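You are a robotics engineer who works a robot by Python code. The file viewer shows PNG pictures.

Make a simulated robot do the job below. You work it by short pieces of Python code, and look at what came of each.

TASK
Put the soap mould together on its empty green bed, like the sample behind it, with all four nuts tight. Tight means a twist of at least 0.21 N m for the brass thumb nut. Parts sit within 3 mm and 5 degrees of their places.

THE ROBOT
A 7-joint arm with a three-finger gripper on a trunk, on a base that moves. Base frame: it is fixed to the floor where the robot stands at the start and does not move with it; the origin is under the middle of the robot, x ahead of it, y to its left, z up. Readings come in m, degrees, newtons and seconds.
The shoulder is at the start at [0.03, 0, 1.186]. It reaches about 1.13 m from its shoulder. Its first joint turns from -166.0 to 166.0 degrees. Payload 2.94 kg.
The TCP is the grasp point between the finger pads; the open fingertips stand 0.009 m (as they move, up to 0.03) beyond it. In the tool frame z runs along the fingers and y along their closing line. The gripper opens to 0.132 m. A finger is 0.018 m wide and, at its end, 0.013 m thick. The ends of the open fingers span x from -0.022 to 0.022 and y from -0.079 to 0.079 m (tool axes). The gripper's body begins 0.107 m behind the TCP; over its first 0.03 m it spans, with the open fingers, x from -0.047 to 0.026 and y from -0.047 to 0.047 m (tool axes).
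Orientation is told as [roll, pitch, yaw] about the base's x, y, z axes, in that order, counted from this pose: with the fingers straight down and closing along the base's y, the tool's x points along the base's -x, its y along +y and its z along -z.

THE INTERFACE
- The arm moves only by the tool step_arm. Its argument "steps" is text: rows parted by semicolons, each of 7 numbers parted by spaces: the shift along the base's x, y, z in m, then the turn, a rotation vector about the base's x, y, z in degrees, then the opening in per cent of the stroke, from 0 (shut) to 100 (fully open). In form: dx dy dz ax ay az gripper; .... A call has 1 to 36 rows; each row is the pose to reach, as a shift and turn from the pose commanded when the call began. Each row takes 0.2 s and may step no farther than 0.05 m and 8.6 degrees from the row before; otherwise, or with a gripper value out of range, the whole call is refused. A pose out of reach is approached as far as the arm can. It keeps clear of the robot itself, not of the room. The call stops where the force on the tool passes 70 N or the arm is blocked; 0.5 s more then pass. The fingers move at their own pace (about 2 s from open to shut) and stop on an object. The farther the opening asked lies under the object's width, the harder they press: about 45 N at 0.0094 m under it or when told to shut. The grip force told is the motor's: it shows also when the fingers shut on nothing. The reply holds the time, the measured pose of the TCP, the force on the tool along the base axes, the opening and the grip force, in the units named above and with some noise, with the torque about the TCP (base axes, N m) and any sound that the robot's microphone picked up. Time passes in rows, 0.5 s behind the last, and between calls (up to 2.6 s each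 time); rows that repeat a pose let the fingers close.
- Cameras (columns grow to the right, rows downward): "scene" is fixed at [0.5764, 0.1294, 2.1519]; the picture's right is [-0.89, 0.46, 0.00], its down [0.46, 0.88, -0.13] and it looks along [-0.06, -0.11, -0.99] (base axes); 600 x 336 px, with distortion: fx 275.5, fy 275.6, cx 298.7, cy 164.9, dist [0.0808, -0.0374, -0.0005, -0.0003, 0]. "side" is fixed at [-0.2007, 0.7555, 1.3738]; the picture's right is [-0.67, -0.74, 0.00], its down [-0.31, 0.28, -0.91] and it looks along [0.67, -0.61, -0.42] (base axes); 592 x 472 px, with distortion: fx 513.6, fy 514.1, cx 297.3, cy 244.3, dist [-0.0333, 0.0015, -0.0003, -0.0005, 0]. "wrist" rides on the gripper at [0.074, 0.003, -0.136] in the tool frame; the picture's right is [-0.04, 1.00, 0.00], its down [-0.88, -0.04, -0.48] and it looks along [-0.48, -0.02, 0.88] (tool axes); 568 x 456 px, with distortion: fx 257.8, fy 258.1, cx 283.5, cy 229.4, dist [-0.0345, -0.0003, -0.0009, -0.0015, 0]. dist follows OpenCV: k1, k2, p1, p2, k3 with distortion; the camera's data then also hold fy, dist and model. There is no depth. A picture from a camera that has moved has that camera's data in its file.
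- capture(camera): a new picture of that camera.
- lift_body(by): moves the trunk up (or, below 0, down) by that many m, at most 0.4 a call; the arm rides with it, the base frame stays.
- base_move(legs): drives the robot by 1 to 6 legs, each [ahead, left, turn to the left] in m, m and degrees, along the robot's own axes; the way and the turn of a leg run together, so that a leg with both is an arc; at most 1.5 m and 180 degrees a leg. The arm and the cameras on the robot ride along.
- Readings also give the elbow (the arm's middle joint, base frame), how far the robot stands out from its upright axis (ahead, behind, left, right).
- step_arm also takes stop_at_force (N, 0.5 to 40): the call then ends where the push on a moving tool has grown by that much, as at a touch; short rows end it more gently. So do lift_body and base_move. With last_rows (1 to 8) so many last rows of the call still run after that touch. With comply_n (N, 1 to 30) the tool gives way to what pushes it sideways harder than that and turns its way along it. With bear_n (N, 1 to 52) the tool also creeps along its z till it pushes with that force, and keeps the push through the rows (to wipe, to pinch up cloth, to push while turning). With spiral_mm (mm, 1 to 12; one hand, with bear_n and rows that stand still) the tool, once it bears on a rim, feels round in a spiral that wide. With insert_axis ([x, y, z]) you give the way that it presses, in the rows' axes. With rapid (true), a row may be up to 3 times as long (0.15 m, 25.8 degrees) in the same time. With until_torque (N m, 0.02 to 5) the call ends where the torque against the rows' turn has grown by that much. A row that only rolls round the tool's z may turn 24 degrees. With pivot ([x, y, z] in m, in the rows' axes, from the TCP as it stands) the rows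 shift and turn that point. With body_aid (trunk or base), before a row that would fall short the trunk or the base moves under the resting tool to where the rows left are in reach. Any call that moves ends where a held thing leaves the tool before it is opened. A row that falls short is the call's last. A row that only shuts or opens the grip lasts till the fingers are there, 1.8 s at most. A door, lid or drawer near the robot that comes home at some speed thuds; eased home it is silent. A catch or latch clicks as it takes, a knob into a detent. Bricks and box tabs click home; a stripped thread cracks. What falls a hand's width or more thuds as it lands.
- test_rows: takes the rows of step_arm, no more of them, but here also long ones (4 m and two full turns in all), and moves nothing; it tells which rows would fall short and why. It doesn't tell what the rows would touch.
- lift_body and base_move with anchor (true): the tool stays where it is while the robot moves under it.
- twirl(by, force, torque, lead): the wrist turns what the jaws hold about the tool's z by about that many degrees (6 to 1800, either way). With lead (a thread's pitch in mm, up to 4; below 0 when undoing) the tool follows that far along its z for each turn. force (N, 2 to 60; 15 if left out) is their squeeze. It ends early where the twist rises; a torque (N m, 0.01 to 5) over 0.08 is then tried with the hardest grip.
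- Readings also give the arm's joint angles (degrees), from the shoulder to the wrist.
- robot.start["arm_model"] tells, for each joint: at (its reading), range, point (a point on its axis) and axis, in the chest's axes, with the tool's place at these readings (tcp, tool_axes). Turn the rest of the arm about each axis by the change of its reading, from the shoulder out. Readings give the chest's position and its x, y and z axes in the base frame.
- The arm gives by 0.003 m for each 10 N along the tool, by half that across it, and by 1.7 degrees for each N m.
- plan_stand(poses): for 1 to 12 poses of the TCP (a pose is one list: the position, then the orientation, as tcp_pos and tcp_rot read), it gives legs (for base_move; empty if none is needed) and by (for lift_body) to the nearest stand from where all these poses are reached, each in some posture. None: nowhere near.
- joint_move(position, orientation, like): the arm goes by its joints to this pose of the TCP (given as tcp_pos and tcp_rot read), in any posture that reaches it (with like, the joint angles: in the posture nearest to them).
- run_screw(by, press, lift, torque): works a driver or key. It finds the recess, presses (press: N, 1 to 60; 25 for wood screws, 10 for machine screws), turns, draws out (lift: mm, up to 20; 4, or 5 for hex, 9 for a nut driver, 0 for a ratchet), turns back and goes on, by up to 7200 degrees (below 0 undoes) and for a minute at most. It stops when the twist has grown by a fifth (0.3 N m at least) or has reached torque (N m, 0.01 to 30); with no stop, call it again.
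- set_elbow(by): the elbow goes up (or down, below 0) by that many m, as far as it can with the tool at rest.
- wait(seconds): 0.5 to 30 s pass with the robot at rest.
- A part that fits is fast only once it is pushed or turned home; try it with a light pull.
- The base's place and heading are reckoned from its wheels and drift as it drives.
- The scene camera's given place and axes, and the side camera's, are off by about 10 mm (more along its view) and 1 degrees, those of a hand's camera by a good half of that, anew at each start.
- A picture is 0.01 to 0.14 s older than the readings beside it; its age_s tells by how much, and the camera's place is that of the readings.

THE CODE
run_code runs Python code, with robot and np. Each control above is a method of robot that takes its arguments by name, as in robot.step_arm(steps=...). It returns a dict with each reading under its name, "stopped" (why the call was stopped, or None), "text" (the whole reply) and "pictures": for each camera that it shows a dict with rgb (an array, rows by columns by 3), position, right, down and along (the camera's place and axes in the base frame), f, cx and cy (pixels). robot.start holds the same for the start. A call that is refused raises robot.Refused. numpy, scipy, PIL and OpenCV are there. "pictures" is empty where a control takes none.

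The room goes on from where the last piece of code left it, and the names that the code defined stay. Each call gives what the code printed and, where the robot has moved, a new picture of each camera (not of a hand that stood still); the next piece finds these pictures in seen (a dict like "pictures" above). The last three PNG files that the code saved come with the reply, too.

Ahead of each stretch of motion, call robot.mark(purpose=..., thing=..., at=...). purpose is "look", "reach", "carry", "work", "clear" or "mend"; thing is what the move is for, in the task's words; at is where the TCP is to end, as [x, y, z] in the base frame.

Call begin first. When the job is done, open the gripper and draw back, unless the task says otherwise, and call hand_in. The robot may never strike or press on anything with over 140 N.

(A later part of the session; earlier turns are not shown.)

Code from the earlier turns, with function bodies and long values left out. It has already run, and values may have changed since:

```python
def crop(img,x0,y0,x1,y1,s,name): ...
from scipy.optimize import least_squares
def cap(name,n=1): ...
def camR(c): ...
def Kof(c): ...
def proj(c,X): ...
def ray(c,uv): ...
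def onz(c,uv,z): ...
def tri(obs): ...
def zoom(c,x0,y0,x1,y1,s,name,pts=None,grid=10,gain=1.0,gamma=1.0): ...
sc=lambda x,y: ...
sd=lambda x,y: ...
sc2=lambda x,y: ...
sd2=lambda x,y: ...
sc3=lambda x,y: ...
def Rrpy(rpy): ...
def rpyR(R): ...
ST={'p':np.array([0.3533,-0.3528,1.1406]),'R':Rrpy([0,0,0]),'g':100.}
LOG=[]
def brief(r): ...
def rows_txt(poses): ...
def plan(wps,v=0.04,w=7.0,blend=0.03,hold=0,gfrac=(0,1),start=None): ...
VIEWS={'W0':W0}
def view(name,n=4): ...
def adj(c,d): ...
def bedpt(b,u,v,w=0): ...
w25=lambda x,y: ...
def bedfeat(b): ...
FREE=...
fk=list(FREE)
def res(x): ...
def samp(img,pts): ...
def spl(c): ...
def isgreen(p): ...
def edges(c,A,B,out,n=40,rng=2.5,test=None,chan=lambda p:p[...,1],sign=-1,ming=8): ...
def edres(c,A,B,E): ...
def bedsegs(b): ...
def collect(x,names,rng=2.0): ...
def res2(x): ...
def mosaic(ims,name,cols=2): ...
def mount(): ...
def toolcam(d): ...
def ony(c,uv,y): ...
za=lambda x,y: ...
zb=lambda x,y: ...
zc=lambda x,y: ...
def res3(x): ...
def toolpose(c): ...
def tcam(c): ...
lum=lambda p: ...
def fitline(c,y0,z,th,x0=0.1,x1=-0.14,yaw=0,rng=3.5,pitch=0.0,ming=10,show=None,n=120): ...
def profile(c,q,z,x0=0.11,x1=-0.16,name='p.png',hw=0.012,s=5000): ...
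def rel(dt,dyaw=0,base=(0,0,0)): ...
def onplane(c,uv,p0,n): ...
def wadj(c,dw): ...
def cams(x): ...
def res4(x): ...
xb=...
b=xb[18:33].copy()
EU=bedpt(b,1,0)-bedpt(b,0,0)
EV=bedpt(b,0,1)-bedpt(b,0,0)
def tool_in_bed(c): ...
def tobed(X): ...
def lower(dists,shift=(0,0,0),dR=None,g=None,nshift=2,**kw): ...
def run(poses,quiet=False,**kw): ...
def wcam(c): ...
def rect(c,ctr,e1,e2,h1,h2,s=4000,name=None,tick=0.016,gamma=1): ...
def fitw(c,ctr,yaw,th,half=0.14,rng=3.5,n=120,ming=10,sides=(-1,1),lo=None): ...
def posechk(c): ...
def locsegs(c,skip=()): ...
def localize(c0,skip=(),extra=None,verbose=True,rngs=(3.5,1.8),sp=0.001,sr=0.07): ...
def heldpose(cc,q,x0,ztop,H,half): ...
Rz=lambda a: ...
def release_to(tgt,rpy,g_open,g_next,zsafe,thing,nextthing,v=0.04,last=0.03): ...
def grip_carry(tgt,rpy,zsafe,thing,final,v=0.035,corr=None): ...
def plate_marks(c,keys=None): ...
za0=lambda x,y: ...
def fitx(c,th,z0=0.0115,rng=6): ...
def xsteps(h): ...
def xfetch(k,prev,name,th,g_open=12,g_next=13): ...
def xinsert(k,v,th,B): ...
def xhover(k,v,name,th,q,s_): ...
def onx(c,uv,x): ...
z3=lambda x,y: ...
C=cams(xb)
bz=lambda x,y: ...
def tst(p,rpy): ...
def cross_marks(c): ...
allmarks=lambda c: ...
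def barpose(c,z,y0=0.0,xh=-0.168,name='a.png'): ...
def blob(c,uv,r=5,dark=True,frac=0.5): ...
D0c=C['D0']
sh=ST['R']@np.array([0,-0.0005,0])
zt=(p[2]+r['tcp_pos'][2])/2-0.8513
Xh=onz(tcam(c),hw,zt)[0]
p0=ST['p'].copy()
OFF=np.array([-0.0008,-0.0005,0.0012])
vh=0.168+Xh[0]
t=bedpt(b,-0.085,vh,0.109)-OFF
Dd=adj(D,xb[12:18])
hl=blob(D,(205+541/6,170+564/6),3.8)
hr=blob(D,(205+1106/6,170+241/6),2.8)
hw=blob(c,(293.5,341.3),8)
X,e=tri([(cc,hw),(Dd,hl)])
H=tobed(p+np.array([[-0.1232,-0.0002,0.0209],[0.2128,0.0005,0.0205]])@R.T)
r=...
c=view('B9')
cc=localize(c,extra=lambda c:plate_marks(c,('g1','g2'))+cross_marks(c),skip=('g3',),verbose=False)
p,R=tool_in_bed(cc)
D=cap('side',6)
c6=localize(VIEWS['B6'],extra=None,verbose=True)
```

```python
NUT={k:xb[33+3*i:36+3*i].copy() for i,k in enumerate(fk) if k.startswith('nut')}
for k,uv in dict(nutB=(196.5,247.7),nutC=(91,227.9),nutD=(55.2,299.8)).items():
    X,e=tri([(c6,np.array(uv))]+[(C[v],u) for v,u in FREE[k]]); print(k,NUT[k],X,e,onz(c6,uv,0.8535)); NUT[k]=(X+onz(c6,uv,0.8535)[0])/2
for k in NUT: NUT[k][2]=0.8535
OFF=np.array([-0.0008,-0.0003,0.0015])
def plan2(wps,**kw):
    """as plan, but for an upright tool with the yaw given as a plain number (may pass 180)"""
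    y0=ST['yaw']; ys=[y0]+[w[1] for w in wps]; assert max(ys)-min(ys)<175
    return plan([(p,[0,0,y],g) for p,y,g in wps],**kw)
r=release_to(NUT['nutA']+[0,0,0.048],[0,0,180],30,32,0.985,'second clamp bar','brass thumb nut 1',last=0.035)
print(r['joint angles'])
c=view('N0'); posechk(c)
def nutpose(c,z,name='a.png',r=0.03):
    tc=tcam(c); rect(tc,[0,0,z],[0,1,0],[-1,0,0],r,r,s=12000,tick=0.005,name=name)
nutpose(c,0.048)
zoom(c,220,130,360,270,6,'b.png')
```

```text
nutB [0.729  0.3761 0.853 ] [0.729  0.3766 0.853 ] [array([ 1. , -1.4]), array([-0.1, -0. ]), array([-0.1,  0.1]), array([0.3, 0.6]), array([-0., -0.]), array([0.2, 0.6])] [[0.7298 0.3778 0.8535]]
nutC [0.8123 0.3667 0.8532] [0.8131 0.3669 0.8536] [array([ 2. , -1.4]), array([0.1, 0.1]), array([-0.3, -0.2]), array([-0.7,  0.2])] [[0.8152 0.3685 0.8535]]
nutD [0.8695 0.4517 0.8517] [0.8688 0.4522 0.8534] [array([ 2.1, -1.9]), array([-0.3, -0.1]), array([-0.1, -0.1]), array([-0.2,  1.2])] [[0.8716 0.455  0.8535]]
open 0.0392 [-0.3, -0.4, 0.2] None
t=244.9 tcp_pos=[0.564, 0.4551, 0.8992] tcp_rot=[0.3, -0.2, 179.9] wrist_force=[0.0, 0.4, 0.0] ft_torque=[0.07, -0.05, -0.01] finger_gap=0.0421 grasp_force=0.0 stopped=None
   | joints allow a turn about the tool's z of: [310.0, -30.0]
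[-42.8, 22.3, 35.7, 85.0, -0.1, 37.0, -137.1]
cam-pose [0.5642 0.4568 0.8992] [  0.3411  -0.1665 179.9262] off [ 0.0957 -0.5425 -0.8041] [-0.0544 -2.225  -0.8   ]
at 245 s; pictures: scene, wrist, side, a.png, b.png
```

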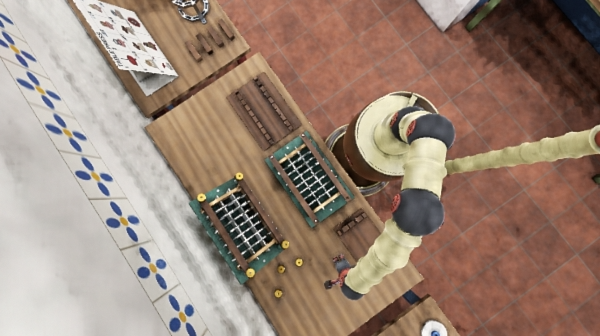

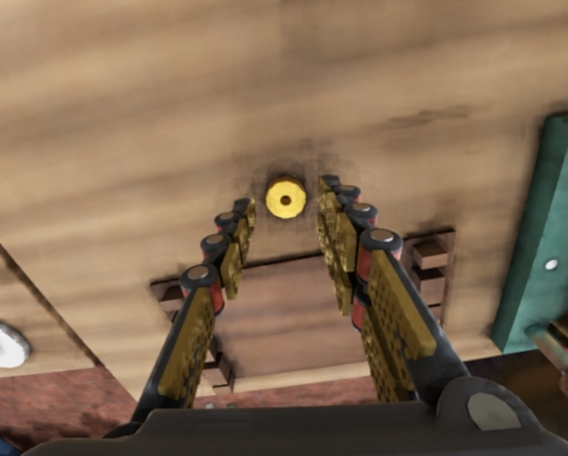

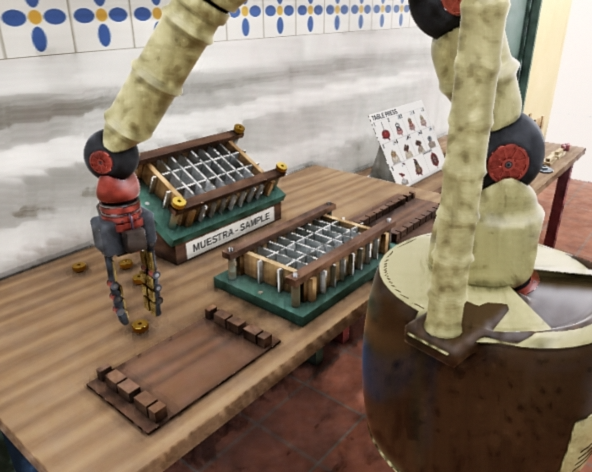

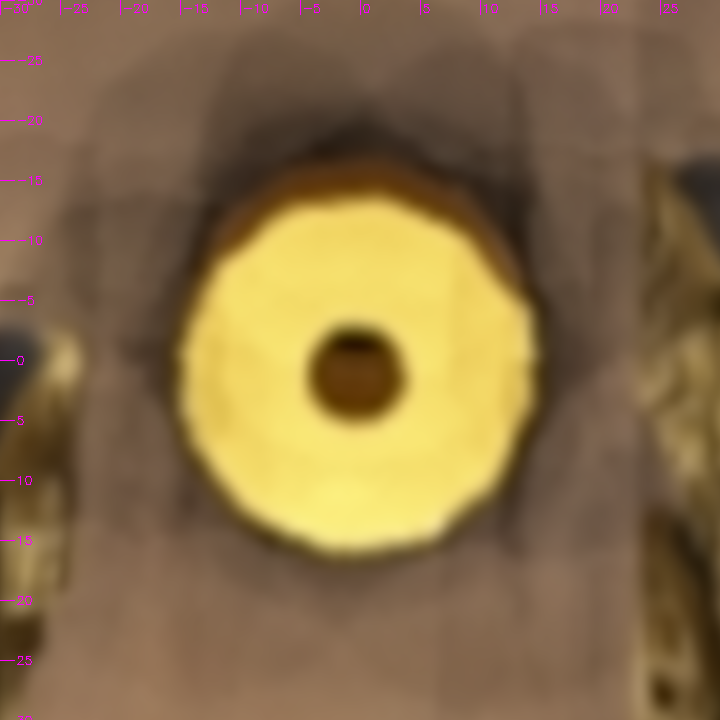

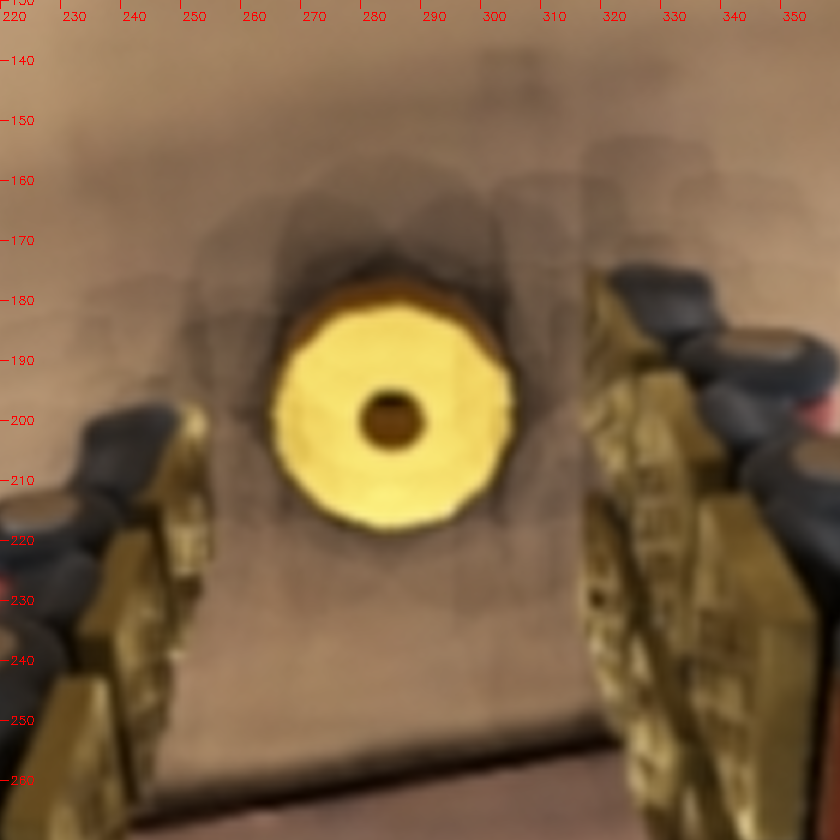

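```python
def nut_in_tool(c,z,guess=(0,0)):
    """hole centre of a nut's top face at tool height z"""
    tc=tcam(c); m=np.array([guess[0],guess[1],z]); rad=0.0041
    for rg in (4,1.5):
        pts=[]
        for a in np.radians(np.arange(0,360,12)):
            o=np.array([np.cos(a),np.sin(a),0]); tg=np.array([-o[1],o[0],0])*1e-4
            E=edges(tc,m+o*rad-tg,m+o*rad+tg,o,1,rg,chan=lum,sign=1,ming=5)
            if len(E): pts.append(onz(tc,E[0,1:3],z)[0,:2])
        pts=np.array(pts)
        s=least_squares(lambda s:np.linalg.norm(pts-s[:2],axis=1)-s[2],[m[0],m[1],rad],loss='cauchy',f_scale=1e-4,x_scale=1e-3).x; m[:2]=s[:2]; rad=s[2]
    print('nut in tool',np.round(m*1e3,2),'r %.2f n %d'%(rad*1e3,len(pts))); return m
def nut_grip_carry(m,zdown,stud,yaw,name,via=None):
    sh=ST['R']@np.array([m[0],m[1],0])*0.8
    n=int(np.ceil((zdown-0.003)/0.005)); ds=list(np.linspace(0,zdown-0.003,n+1)[1:])+[zdown,zdown]
    r=lower(ds,shift=sh,stop_at_force=6); assert r['stopped'] is None
    r=run([(ST['p'].copy(),ST['R'],0)])
    if r['grasp_force']<35: r=robot.wait(seconds=0.5); ST['r']=r
    assert 0.026<r['finger_gap']<0.032
    c=view(name+'g'); posechk(c); p,R=toolpose(c); zt=(p[2]+r['tcp_pos'][2])/2-0.8535
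    m=nut_in_tool(c,zt); p0=ST['p'].copy()
    t=bedpt(b,*stud,0.076+0.016+zt)-OFF-Rrpy([0,0,yaw])@np.array([m[0],m[1],0])
    robot.mark(purpose='carry',thing=name,at=bedpt(b,*stud,0.086+zt).tolist())
    wps=[([p0[0],p0[1],0.99],None,0)]+(via or [])+[([t[0],t[1],0.99],[0,0,yaw],0),(t,None,0)]
    r=run(plan(wps,hold=1,blend=0.05,v=0.04)); print(r['joint angles'])
    c=view(name+'h'); posechk(c); m=nut_in_tool(c,zt,m[:2]); return c,m
m=nut_in_tool(c,0.0457)
OFF=np.array([-0.0008,-0.0005,0.001])
c,m=nut_grip_carry(m,0.0275,(-0.085,0.168),185,'brass thumb nut 1')
marks2=lambda c:plate_marks(c,('g1','g2'))+cross_marks(c)
cc=localize(c,extra=marks2,verbose=True); p,R=tool_in_bed(cc); print(tobed(p)*1e3,rpyR(R),'nut bottom',tobed(p+R@(m+[0,0,0.016]))*1e3)
nutpose(c,m[2])
D=cap('side',6); zoom(D,255,215,335,300,10,'c.png')
```

```text
nut in tool [-0.28 -0.31 45.7 ] r 3.88 n 30
t=246.5 tcp_pos=[0.5645, 0.4558, 0.8723] tcp_rot=[0.3, -0.2, 179.9] wrist_force=[-0.3, 0.1, 0.3] ft_torque=[0.02, 0.02, 0.02] finger_gap=0.0421 grasp_force=0.0 stopped=None
   | joints allow a turn about the tool's z of: [310.0, -30.0]
t=247.7 tcp_pos=[0.5632, 0.4557, 0.8718] tcp_rot=[0.1, -0.1, 179.9] wrist_force=[-0.2, 0.7, 0.0] ft_torque=[-0.02, 0.03, -0.01] finger_gap=0.0281 grasp_force=41.3 stopped=None
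   | mean force: [-0.11, 0.16, -0.01]
   | joints allow a turn about the tool's z of: [310.0, -30.0]
cam-pose [0.5617 0.4572 0.8727] [  0.0797   0.0377 179.9425] off [-2.0967 -0.3869  0.2469] [-0.633  -1.8707 -0.7   ]
nut in tool [-0.59  0.69 18.77] r 3.97 n 30
t=250.8 tcp_pos=[0.4114, 0.214, 0.9706] tcp_rot=[0.2, 0.0, -175.2] wrist_force=[-0.3, 0.4, -0.7] ft_torque=[-0.01, -0.03, -0.01] finger_gap=0.0281 grasp_force=44.6 stopped=None
   | joints allow a turn about the tool's z of: [320.0, -10.0]
[-29.3, -15.0, 41.8, 124.7, -0.3, 28.4, -155.3]
cam-pose [0.4103 0.2145 0.9695] [   0.2333    0.0075 -175.1001] off [-2.7211 -1.2297 -0.0796] [-1.5992 -1.6817  1.0431]
nut in tool [-0.64  0.72 18.77] r 3.93 n 30
loc d [0.3  1.11 0.36] [ 0.065 -0.012  0.02 ] ov:47/0.01 g1t:6/-0.05 g1t:6/-0.09 g1t:6/0.01 g1t:6/0.04 g1t:6/0.07 x:4/-0.53 x:7/0.19 x:7/0.12 x:7/-0.15 x:7/-0.19 x:7/0.07 x:7/-0.02 x:7/0.14 x:8/0.12 x:7/-0.07 x:8/-0.15
[[-85.869  169.3901 110.038 ]] [   0.1694    0.025  -175.08  ] nut bottom [[-86.5434 168.6123  75.2666]]
at 251 s; pictures: scene, wrist, side, a.png, c.png
```

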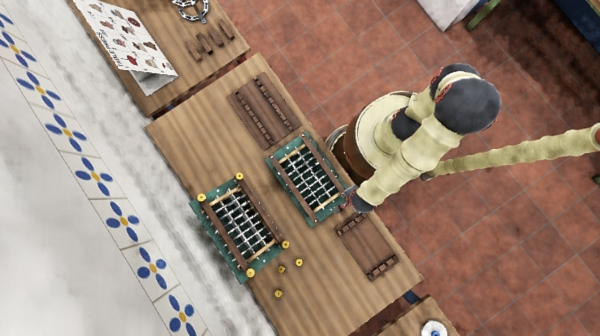

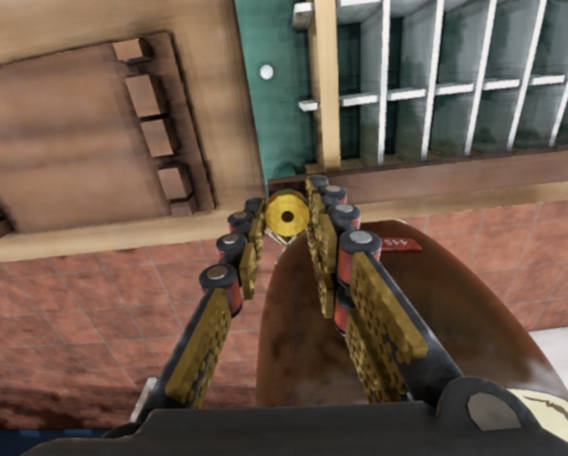

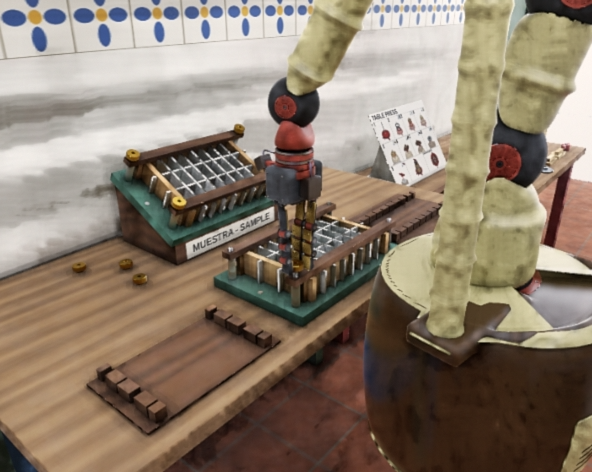

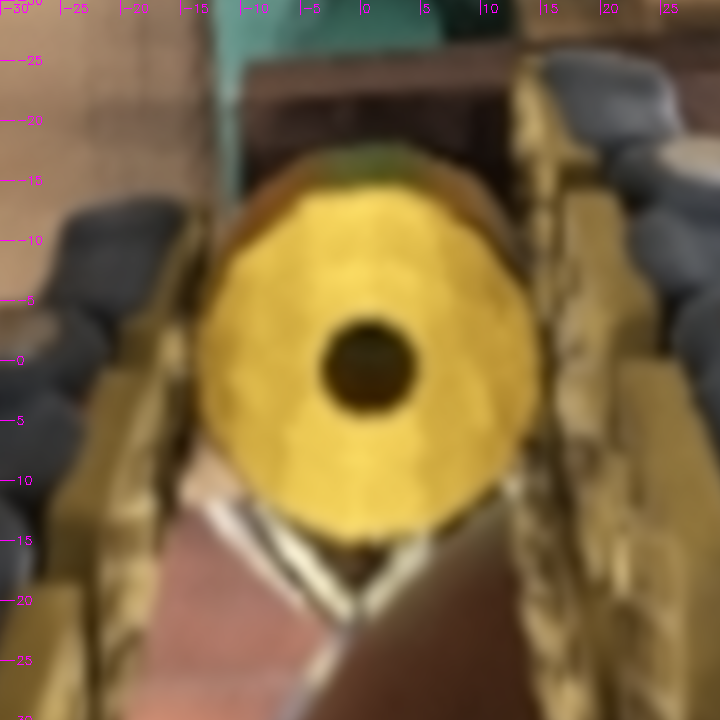

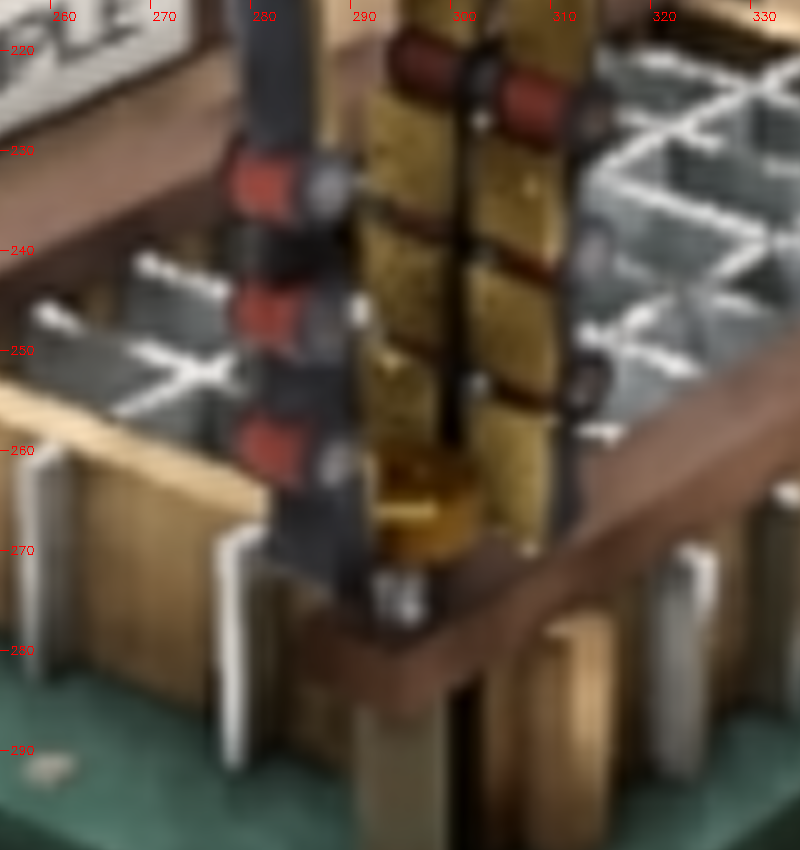

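```python
robot.mark(purpose='carry',thing='brass thumb nut 1',at=bedpt(b,-0.085,0.168,0.103).tolist())
r=lower([0.001,0.0025,0.004,0.0055,0.007,0.0085,0.010,0.0115,0.013,0.014],shift=EU*0.0010-EV*0.0005,nshift=1,stop_at_force=4)
c=view('N1'); posechk(c); m=nut_in_tool(c,m[2],m[:2])
cc=localize(c,extra=marks2,verbose=False); p,R=tool_in_bed(cc); print(tobed(p)*1e3,rpyR(R),'nut bottom',tobed(p+R@(m+[0,0,0.016]))*1e3)
nutpose(c,m[2])
D=cap('side',6); zoom(D,255,215,335,300,10,'c.png')
```

```text
t=252.6 tcp_pos=[0.4125, 0.2133, 0.9629] tcp_rot=[0.2, -0.2, -175.3] wrist_force=[-2.0, -0.4, -1.0] ft_torque=[0.06, 0.0, 0.01] finger_gap=0.0281 grasp_force=45.2 stopped=stopped in row 7: the force on the tool changed by as much as was asked; the commanded pose now lies on the row's line, as far along as the tool got
   | joints allow a turn about the tool's z of: [320.0, -10.0]
cam-pose [0.4119 0.2139 0.9629] [   0.21     -0.1837 -175.1871] off [-2.1481 -1.4573  1.0246] [-1.5631 -2.0381  1.    ]
nut in tool [-0.64  0.74 18.77] r 3.96 n 30
[[-84.6156 168.5826 103.0478]] [   0.1658   -0.1691 -175.1077] nut bottom [[-85.4125 167.7904  68.2787]]
at 253 s; pictures: scene, wrist, side, a.png, c.png
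```

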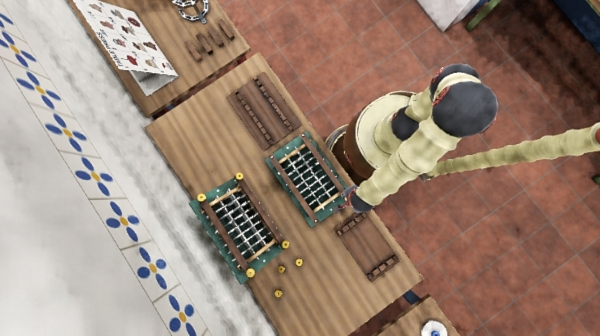

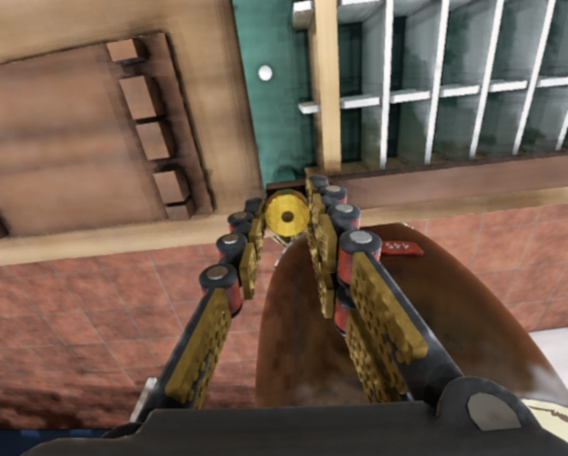

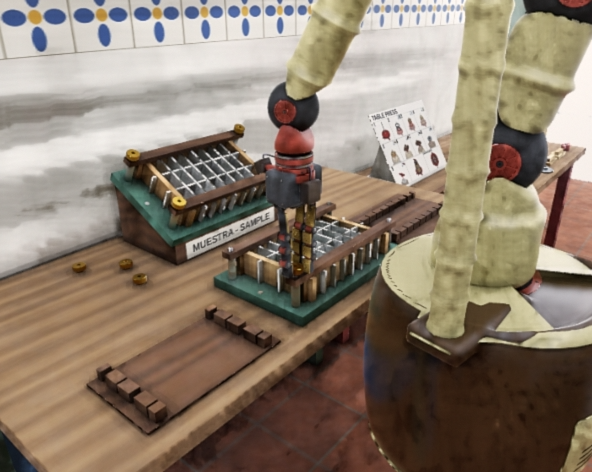

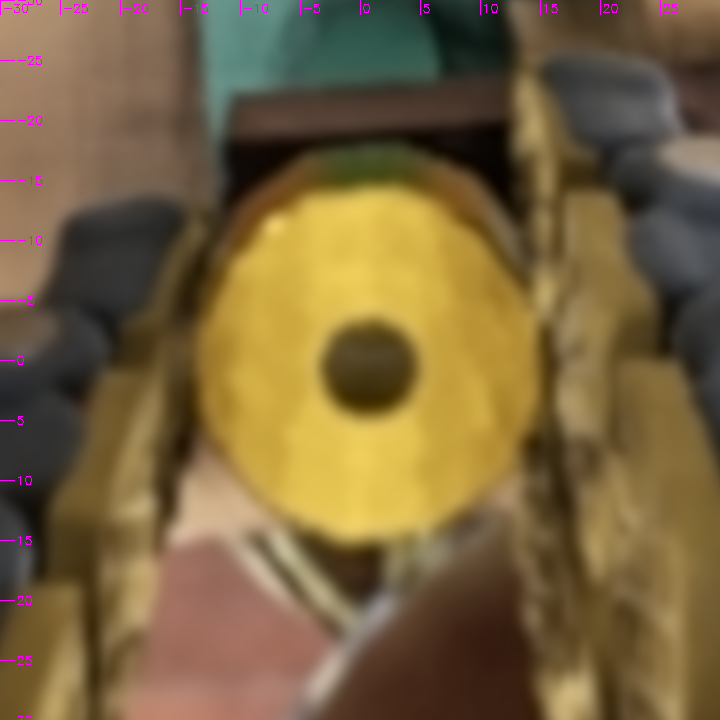

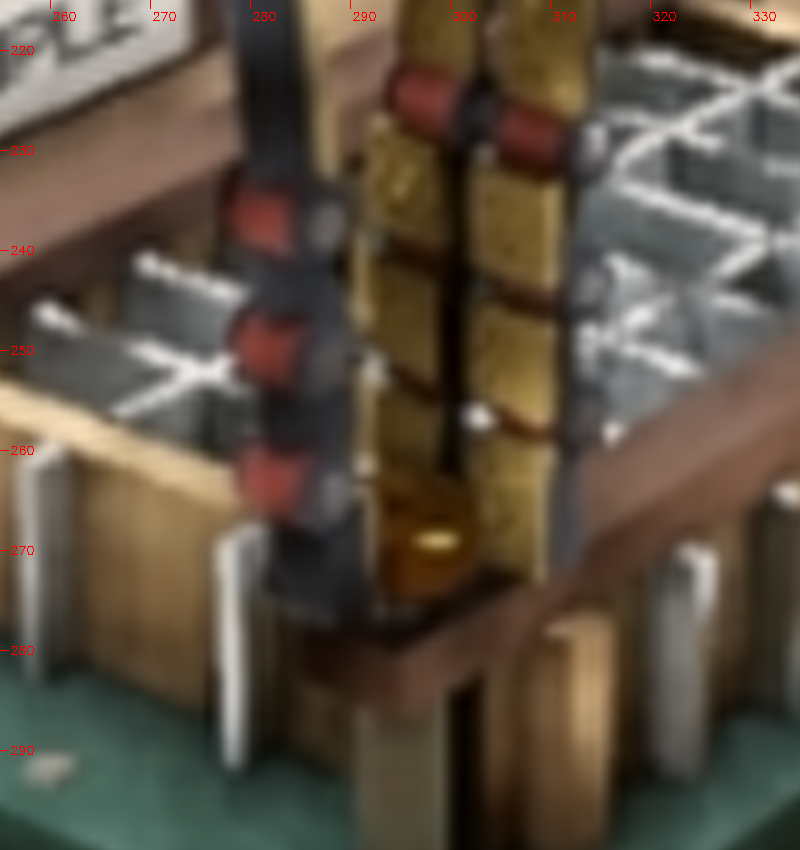

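```python
def turn(deg,step=20,m=None,**kw):
    n=int(np.ceil(abs(deg)/step)); angs=np.linspace(0,deg,n+1)[1:]
    if m is not None: kw['pivot']=[float(x) for x in ST['R']@np.array([m[0],m[1],0])]
    txt='; '.join('0 0 0 0 0 %.2f %.1f'%(-a,ST['g']) for a in angs)
    r=robot.step_arm(steps=txt,**kw); LOG.append(r); ST['r']=r; brief(r); print(r['joint angles'])
    done=deg if r['stopped'] is None else None
    yaw=r['tcp_rot'][2]; R1=Rrpy([0,0,yaw]) if done is None else Rz(-deg)@ST['R']
    if m is not None: ST['p']=ST['p']+(ST['R']-R1)@np.array([m[0],m[1],0])
    ST['R']=R1; ST['p'][2]=r['tcp_pos'][2]-OFF[2]
    return r
robot.mark(purpose='work',thing='brass thumb nut 1',at=bedpt(b,-0.085,0.168,0.099).tolist())
try: r=turn(300,m=m,bear_n=4,until_torque=0.15)
except robot.Refused as e: print('refused',e)
c=view('N2'); posechk(c); m2=nut_in_tool(c,m[2],m[:2])
cc=localize(c,extra=marks2,verbose=False); p,R=tool_in_bed(cc); print(tobed(p)*1e3,rpyR(R),'nut bottom',tobed(p+R@(m2+[0,0,0.016]))*1e3)
D=cap('side',6); zoom(D,255,215,335,300,10,'c.png')
```

```text
t=256.3 tcp_pos=[0.4123, 0.212, 0.9627] tcp_rot=[0.3, -0.3, -115.0] wrist_force=[-0.9, -6.5, 1.0] ft_torque=[-0.04, -0.05, 0.0] finger_gap=0.0281 grasp_force=45.3 stopped=None
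   | joints allow a turn about the tool's z of: [20.0, -310.0]
[-29.4, -13.4, 41.6, 125.0, -0.8, 26.8, 145.1]
cam-pose [0.4107 0.2146 0.962 ] [   0.2066   -0.2017 -114.9623] off [-2.3597 -0.7885  0.348 ] [-0.7877 -3.4369  1.    ]
nut in tool [-0.66  0.74 18.77] r 3.89 n 30
[[-85.8805 168.5713 102.554 ]] [   0.1855   -0.06   -114.7357] nut bottom [[-85.5494 167.5215  67.7838]]
at 256 s; pictures: scene, wrist, side, c.png
```

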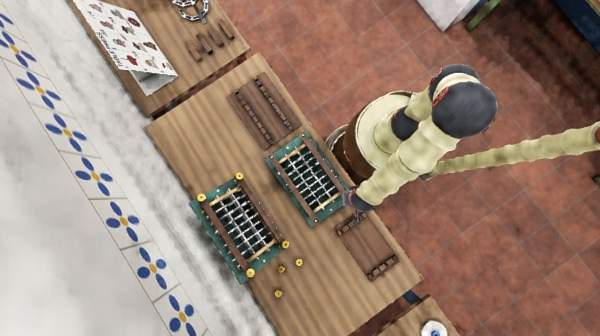

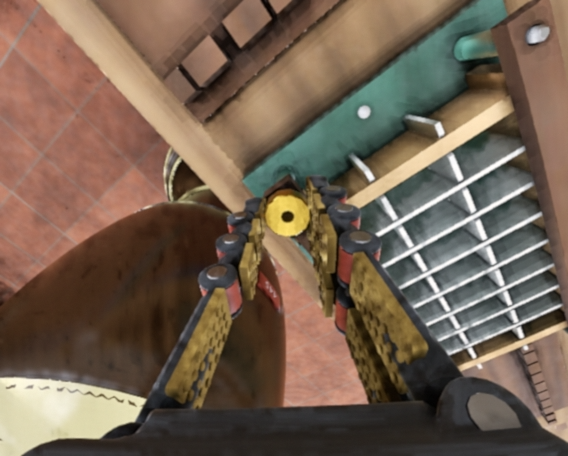

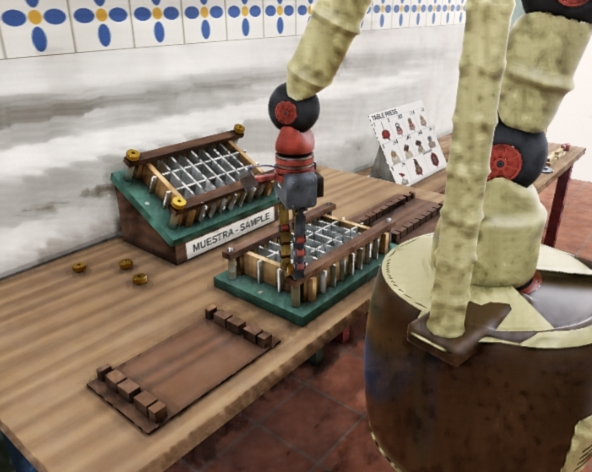

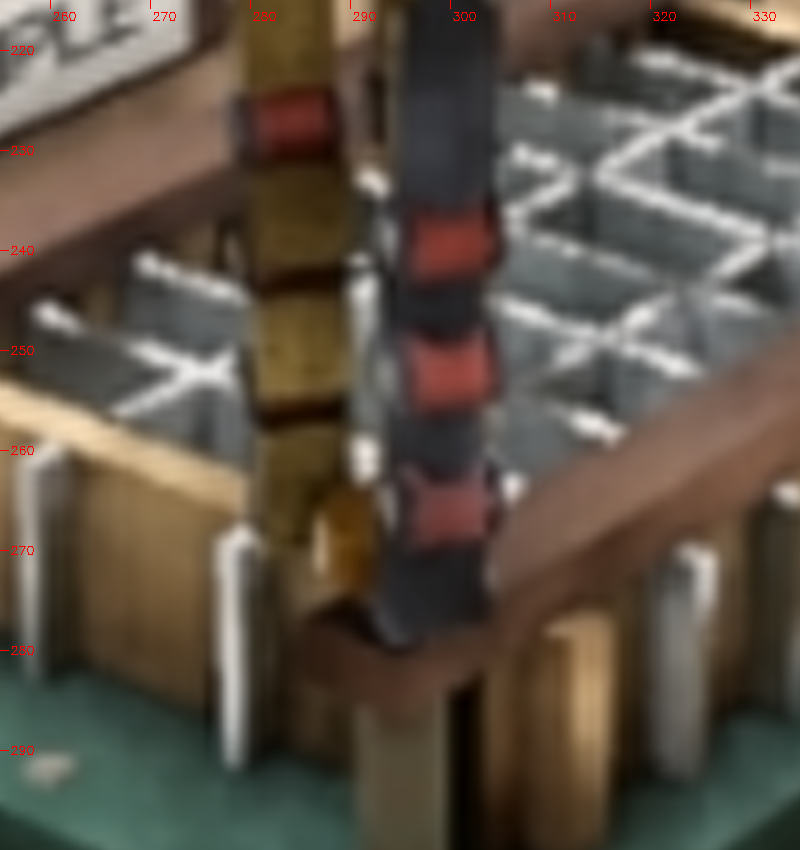

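```python
p0=ST['p'].copy(); p1=p0+[0.0001,0.0008,0.002]
r=run([((p0+p1)/2,ST['R'],0),(p1,ST['R'],0),(p1,ST['R'],0),(p1,ST['R'],0),(p1,ST['R'],0)])
c=view('N3'); cc=localize(c,extra=marks2,verbose=False); p,R=tool_in_bed(cc); m2=nut_in_tool(c,m[2],m[:2]); print(tobed(p)*1e3,rpyR(R),'nut bottom',tobed(p+R@(m2+[0,0,0.016]))*1e3)
```

```text
t=257.4 tcp_pos=[0.4123, 0.212, 0.9627] tcp_rot=[0.3, -0.3, -115.0] wrist_force=[0.0, -7.3, -2.1] ft_torque=[-0.06, -0.01, 0.0] finger_gap=0.0281 grasp_force=44.9 stopped=None
   | mean force: [0.17, -6.41, -1.81]
   | joints allow a turn about the tool's z of: [20.0, -310.0]
nut in tool [-0.68  0.76 18.77] r 3.88 n 30
[[-85.8535 168.6286 102.6659]] [   0.1459   -0.1007 -114.8124] nut bottom [[-85.5543 167.5473  67.8958]]
at 257 s; pictures: scene, wrist, side
```

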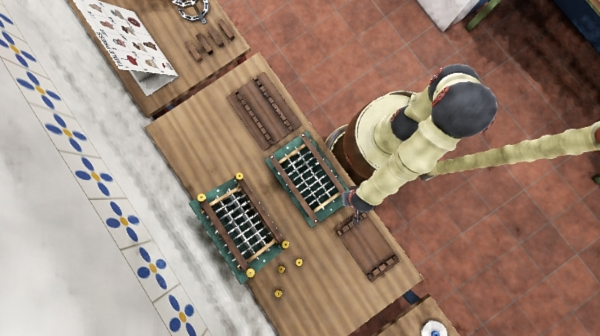

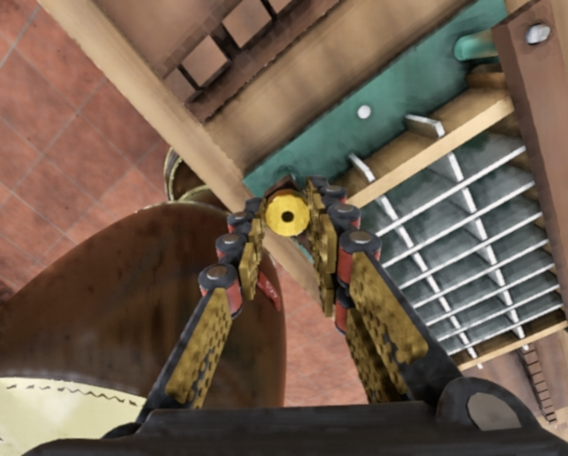

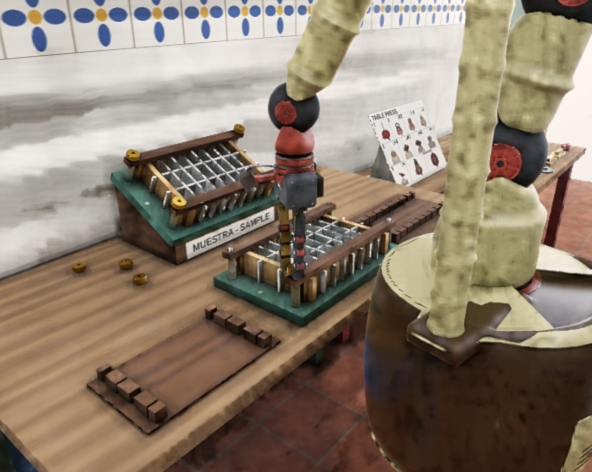

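```python
p0=ST['p'].copy(); p1=p0+[0,-0.0016,0.001]
r=run([(p1,ST['R'],0)]*4)
c=view('N4'); cc=localize(c,extra=marks2,verbose=False); p,R=tool_in_bed(cc); m2=nut_in_tool(c,m[2],m[:2]); print(tobed(p)*1e3,rpyR(R),'nut bottom',tobed(p+R@(m2+[0,0,0.016]))*1e3)
```

```text
t=258.3 tcp_pos=[0.4124, 0.212, 0.9627] tcp_rot=[0.3, -0.3, -115.0] wrist_force=[-1.7, -0.7, -5.4] ft_torque=[-0.01, 0.04, -0.05] finger_gap=0.0281 grasp_force=44.7 stopped=None
   | mean force: [-0.99, -2.53, -4.37]
   | joints allow a turn about the tool's z of: [20.0, -310.0]
nut in tool [-0.68  0.75 18.77] r 3.89 n 30
[[-85.8232 168.6131 102.6645]] [   0.1005   -0.1019 -114.7896] nut bottom [[-85.553  167.5482  67.8937]]
at 258 s; pictures: scene, wrist, side
```

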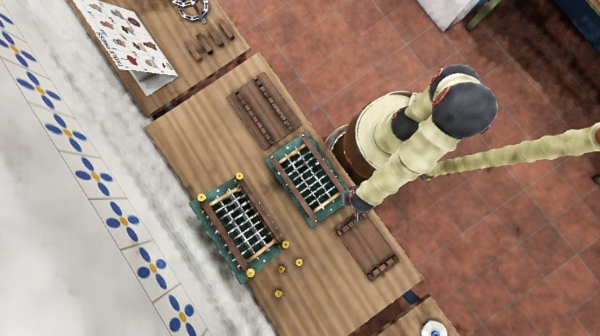

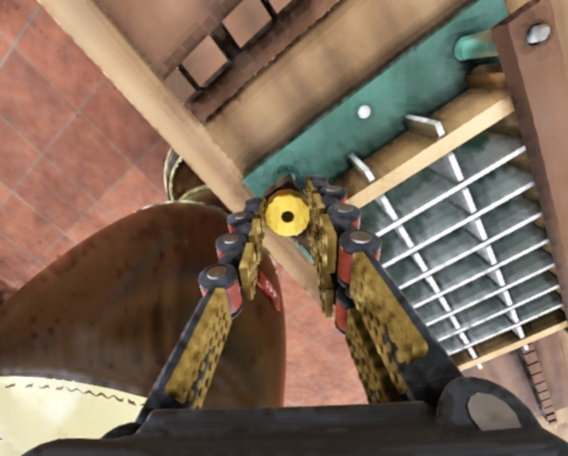

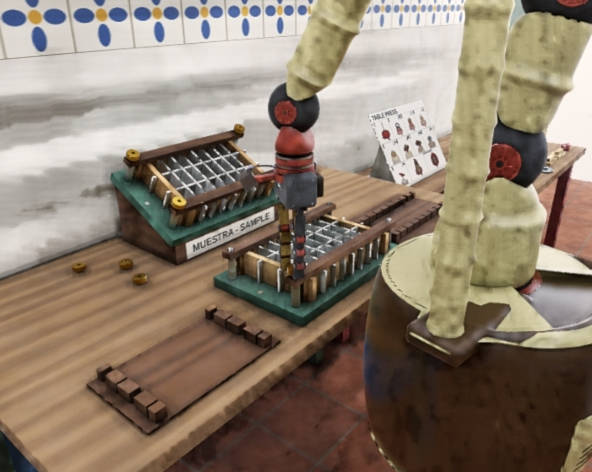

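```python
p1=ST['p']+[0,-0.0014,-0.0016]
r=run([(p1,ST['R'],0)])
r=robot.twirl(by=1500,force=20,torque=0.28,lead=1.25); print(r['text']); ST['r']=r; LOG.append(r)
c=view('N5'); cc=localize(c,extra=marks2,verbose=False); p,R=tool_in_bed(cc); print(tobed(p)*1e3,rpyR(R))
D=cap('side',6); zoom(D,255,215,335,300,10,'c.png'); zoom(c,220,150,360,290,6,'b.png')
```

```text
t=258.7 tcp_pos=[0.4123, 0.2119, 0.9627] tcp_rot=[0.2, -0.3, -115.0] wrist_force=[-2.1, 0.8, -2.6] ft_torque=[0.01, 0.04, -0.05] finger_gap=0.0281 grasp_force=44.8 stopped=None
   | joints allow a turn about the tool's z of: [20.0, -310.0]
t: 326.6
tcp_pos: [0.4124, 0.2121, 0.9558]
tcp_rot: [0.1, 0.5, -115.5]
wrist_force: [-0.1, 0.0, 0.4]
mean force: [-0.59, 0.39, -0.06]
ft_torque: [-0.03, 0.01, -0.01]
finger_gap: 0.0416
grasp_force: 0.3
joint angles: [-28.7, -10.6, 38.7, 127.3, 0.4, 24.1, 143.9]
elbow: [0.2242, 0.1092, 1.5836]
trunk travel left (down, up): [-0.25, 0.29]
robot x, y, heading: [0.108, 0.0601, -0.1]
stands out: [0.37, 0.298, 0.275, 0.27]
chest position: [0.1093, 0.0623, 1.1843]
chest axes: [[1.0, -0.0013, -0.0023], [0.0013, 1.0, -0.0019], [0.0023, 0.0019, 1.0]]
fingers rolled: 1080.0
strokes: 7
[[-85.7762 167.9971  97.0389]] [   0.0373    0.5849 -115.4394]
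at 327 s; pictures: scene, wrist, side, c.png, b.png
```

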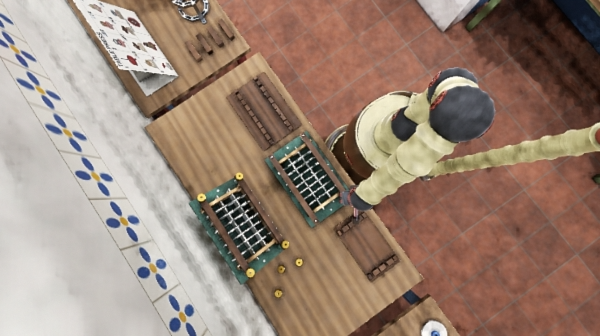

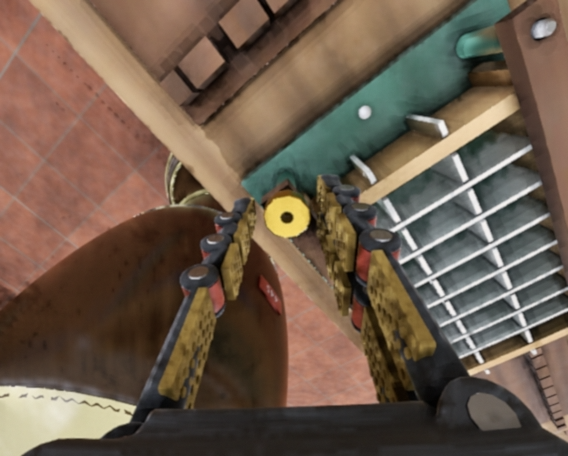

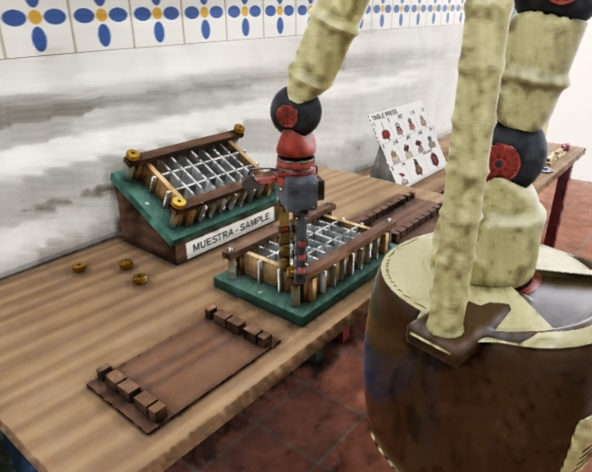

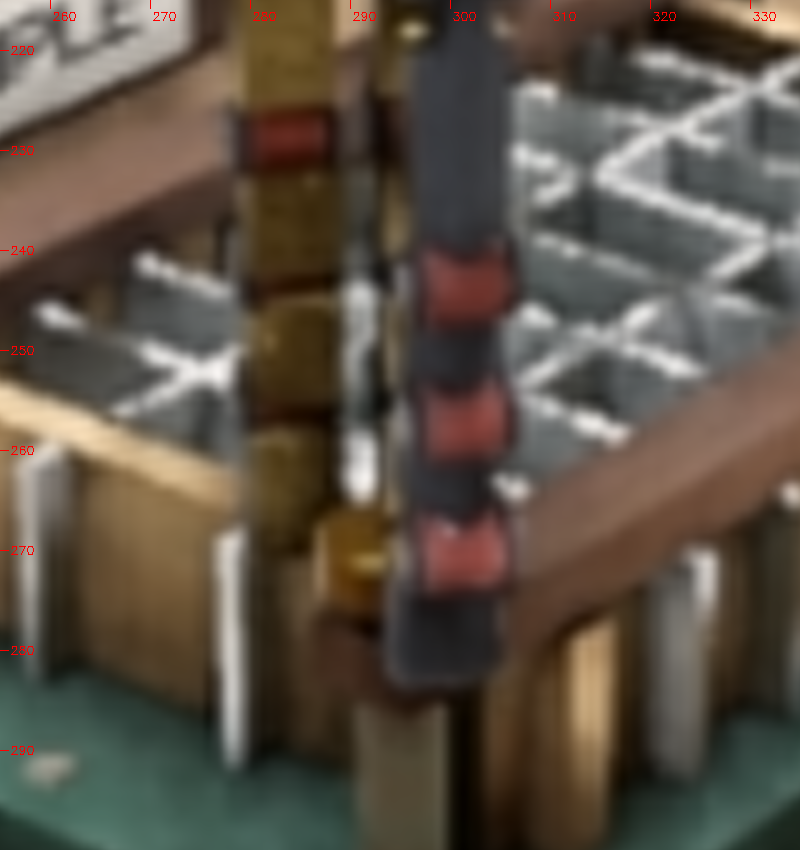

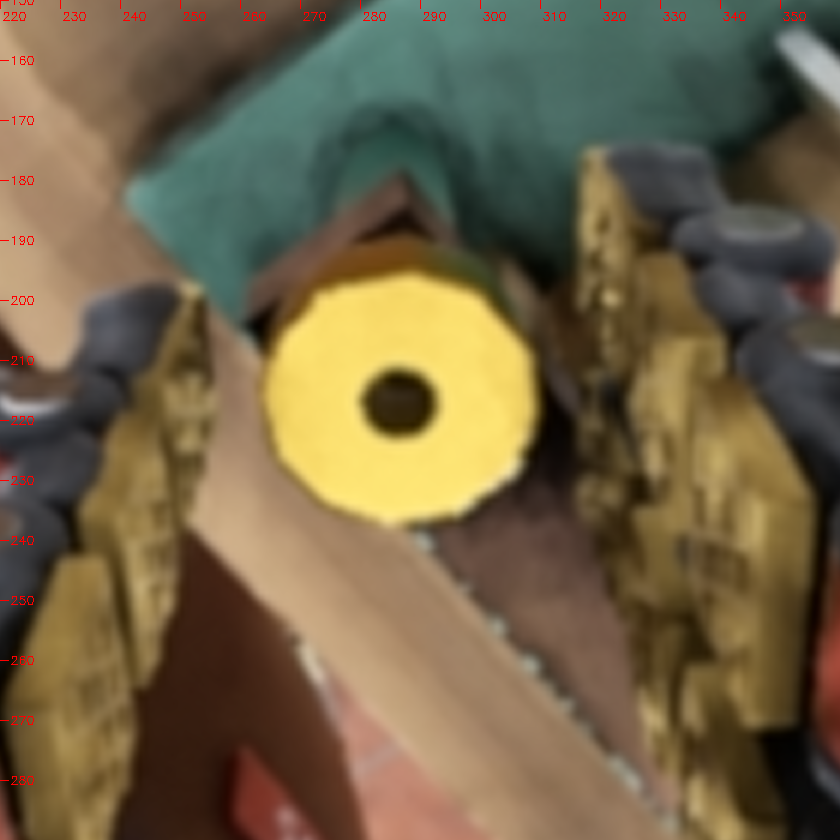

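```python
print({k:v for k,v in r.items() if k not in ('text','pictures')})
def nut_outer(c,z,guess):
    tc=tcam(c); m=np.array([guess[0],guess[1],z]); pts=[]
    for a in np.radians(np.arange(0,360,4)):
        o=np.array([np.cos(a),np.sin(a),0]); tg=np.array([-o[1],o[0],0])*1e-4
        E=edges(tc,m+o*0.0147-tg,m+o*0.0147+tg,o,1,3,chan=lambda p:p[...,0]+p[...,1]-p[...,2],sign=-1,ming=10)
        if len(E): pts.append(onz(tc,E[0,1:3],z)[0,:2])
    pts=np.array(pts); s=least_squares(lambda s:np.linalg.norm(pts-s[:2],axis=1)-s[2],[m[0],m[1],0.0147],loss='cauchy',f_scale=3e-4,x_scale=1e-3).x
    return s
for k,z in (('N0',0.0457),('N1',0.01877),('N4',0.01877),('N5',0.01877)): print(k,nut_outer(VIEWS[k],z,(-0.0005,0.0003))*1e3)
for z in (0.016,0.017,0.018,0.019):
    mm=nut_in_tool(c,z); print(tobed(p+R@mm)*1e3)
Dd=adj(D,xb[12:18])
ring=lambda u,v,h,r:[bedpt(b,u+r*np.cos(a),v+r*np.sin(a),h) for a in np.linspace(0,6.283,13)]
zoom(Dd,280,255,310,295,25,'a.png',pts=proj(Dd,ring(-0.085,0.168,0.08,0.0147)+ring(-0.085,0.168,0.07,0.0147)),gamma=0.6)
S=cap('side',8); zoom(S,110,135,200,220,12,'b.png',gamma=0.7)
```

```text
{'stopped': None, 't': 326.6, 'tcp_pos': [0.4124, 0.2121, 0.9558], 'tcp_rot': [0.1, 0.5, -115.5], 'wrist_force': [-0.1, 0.0, 0.4], 'mean force': [-0.59, 0.39, -0.06], 'ft_torque': [-0.03, 0.01, -0.01], 'finger_gap': 0.0416, 'grasp_force': 0.3, 'joint angles': [-28.7, -10.6, 38.7, 127.3, 0.4, 24.1, 143.9], 'elbow': [0.2242, 0.1092, 1.5836], 'trunk travel left (down, up)': [-0.25, 0.29], 'robot x, y, heading': [0.108, 0.0601, -0.1], 'stands out': [0.37, 0.298, 0.275, 0.27], 'chest position': [0.1093, 0.0623, 1.1843], 'chest axes': [[1.0, -0.0013, -0.0023], [0.0013, 1.0, -0.0019], [0.0023, 0.0019, 1.0]], 'fingers rolled': 1080.0, 'strokes': 7}
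N0 [-0.231  -0.2734 14.355 ]
N1 [-0.3738  0.699  14.3036]
N4 [-0.5407  0.8452 14.2646]
N5 [-1.2142  0.574  14.5346]
nut in tool [ 0.09  0.33 16.  ] r 3.89 n 30
[[-85.355  168.0207  81.0409]]
nut in tool [-0.39  0.31 17.  ] r 3.91 n 30
[[-85.6317 167.6385  80.036 ]]
nut in tool [-0.87  0.29 18.  ] r 3.94 n 30
[[-85.9082 167.2563  79.0311]]
nut in tool [-1.35  0.28 19.  ] r 3.97 n 30
[[-86.1849 166.8743  78.0263]]
at 327 s; pictures: a.png, b.png
```

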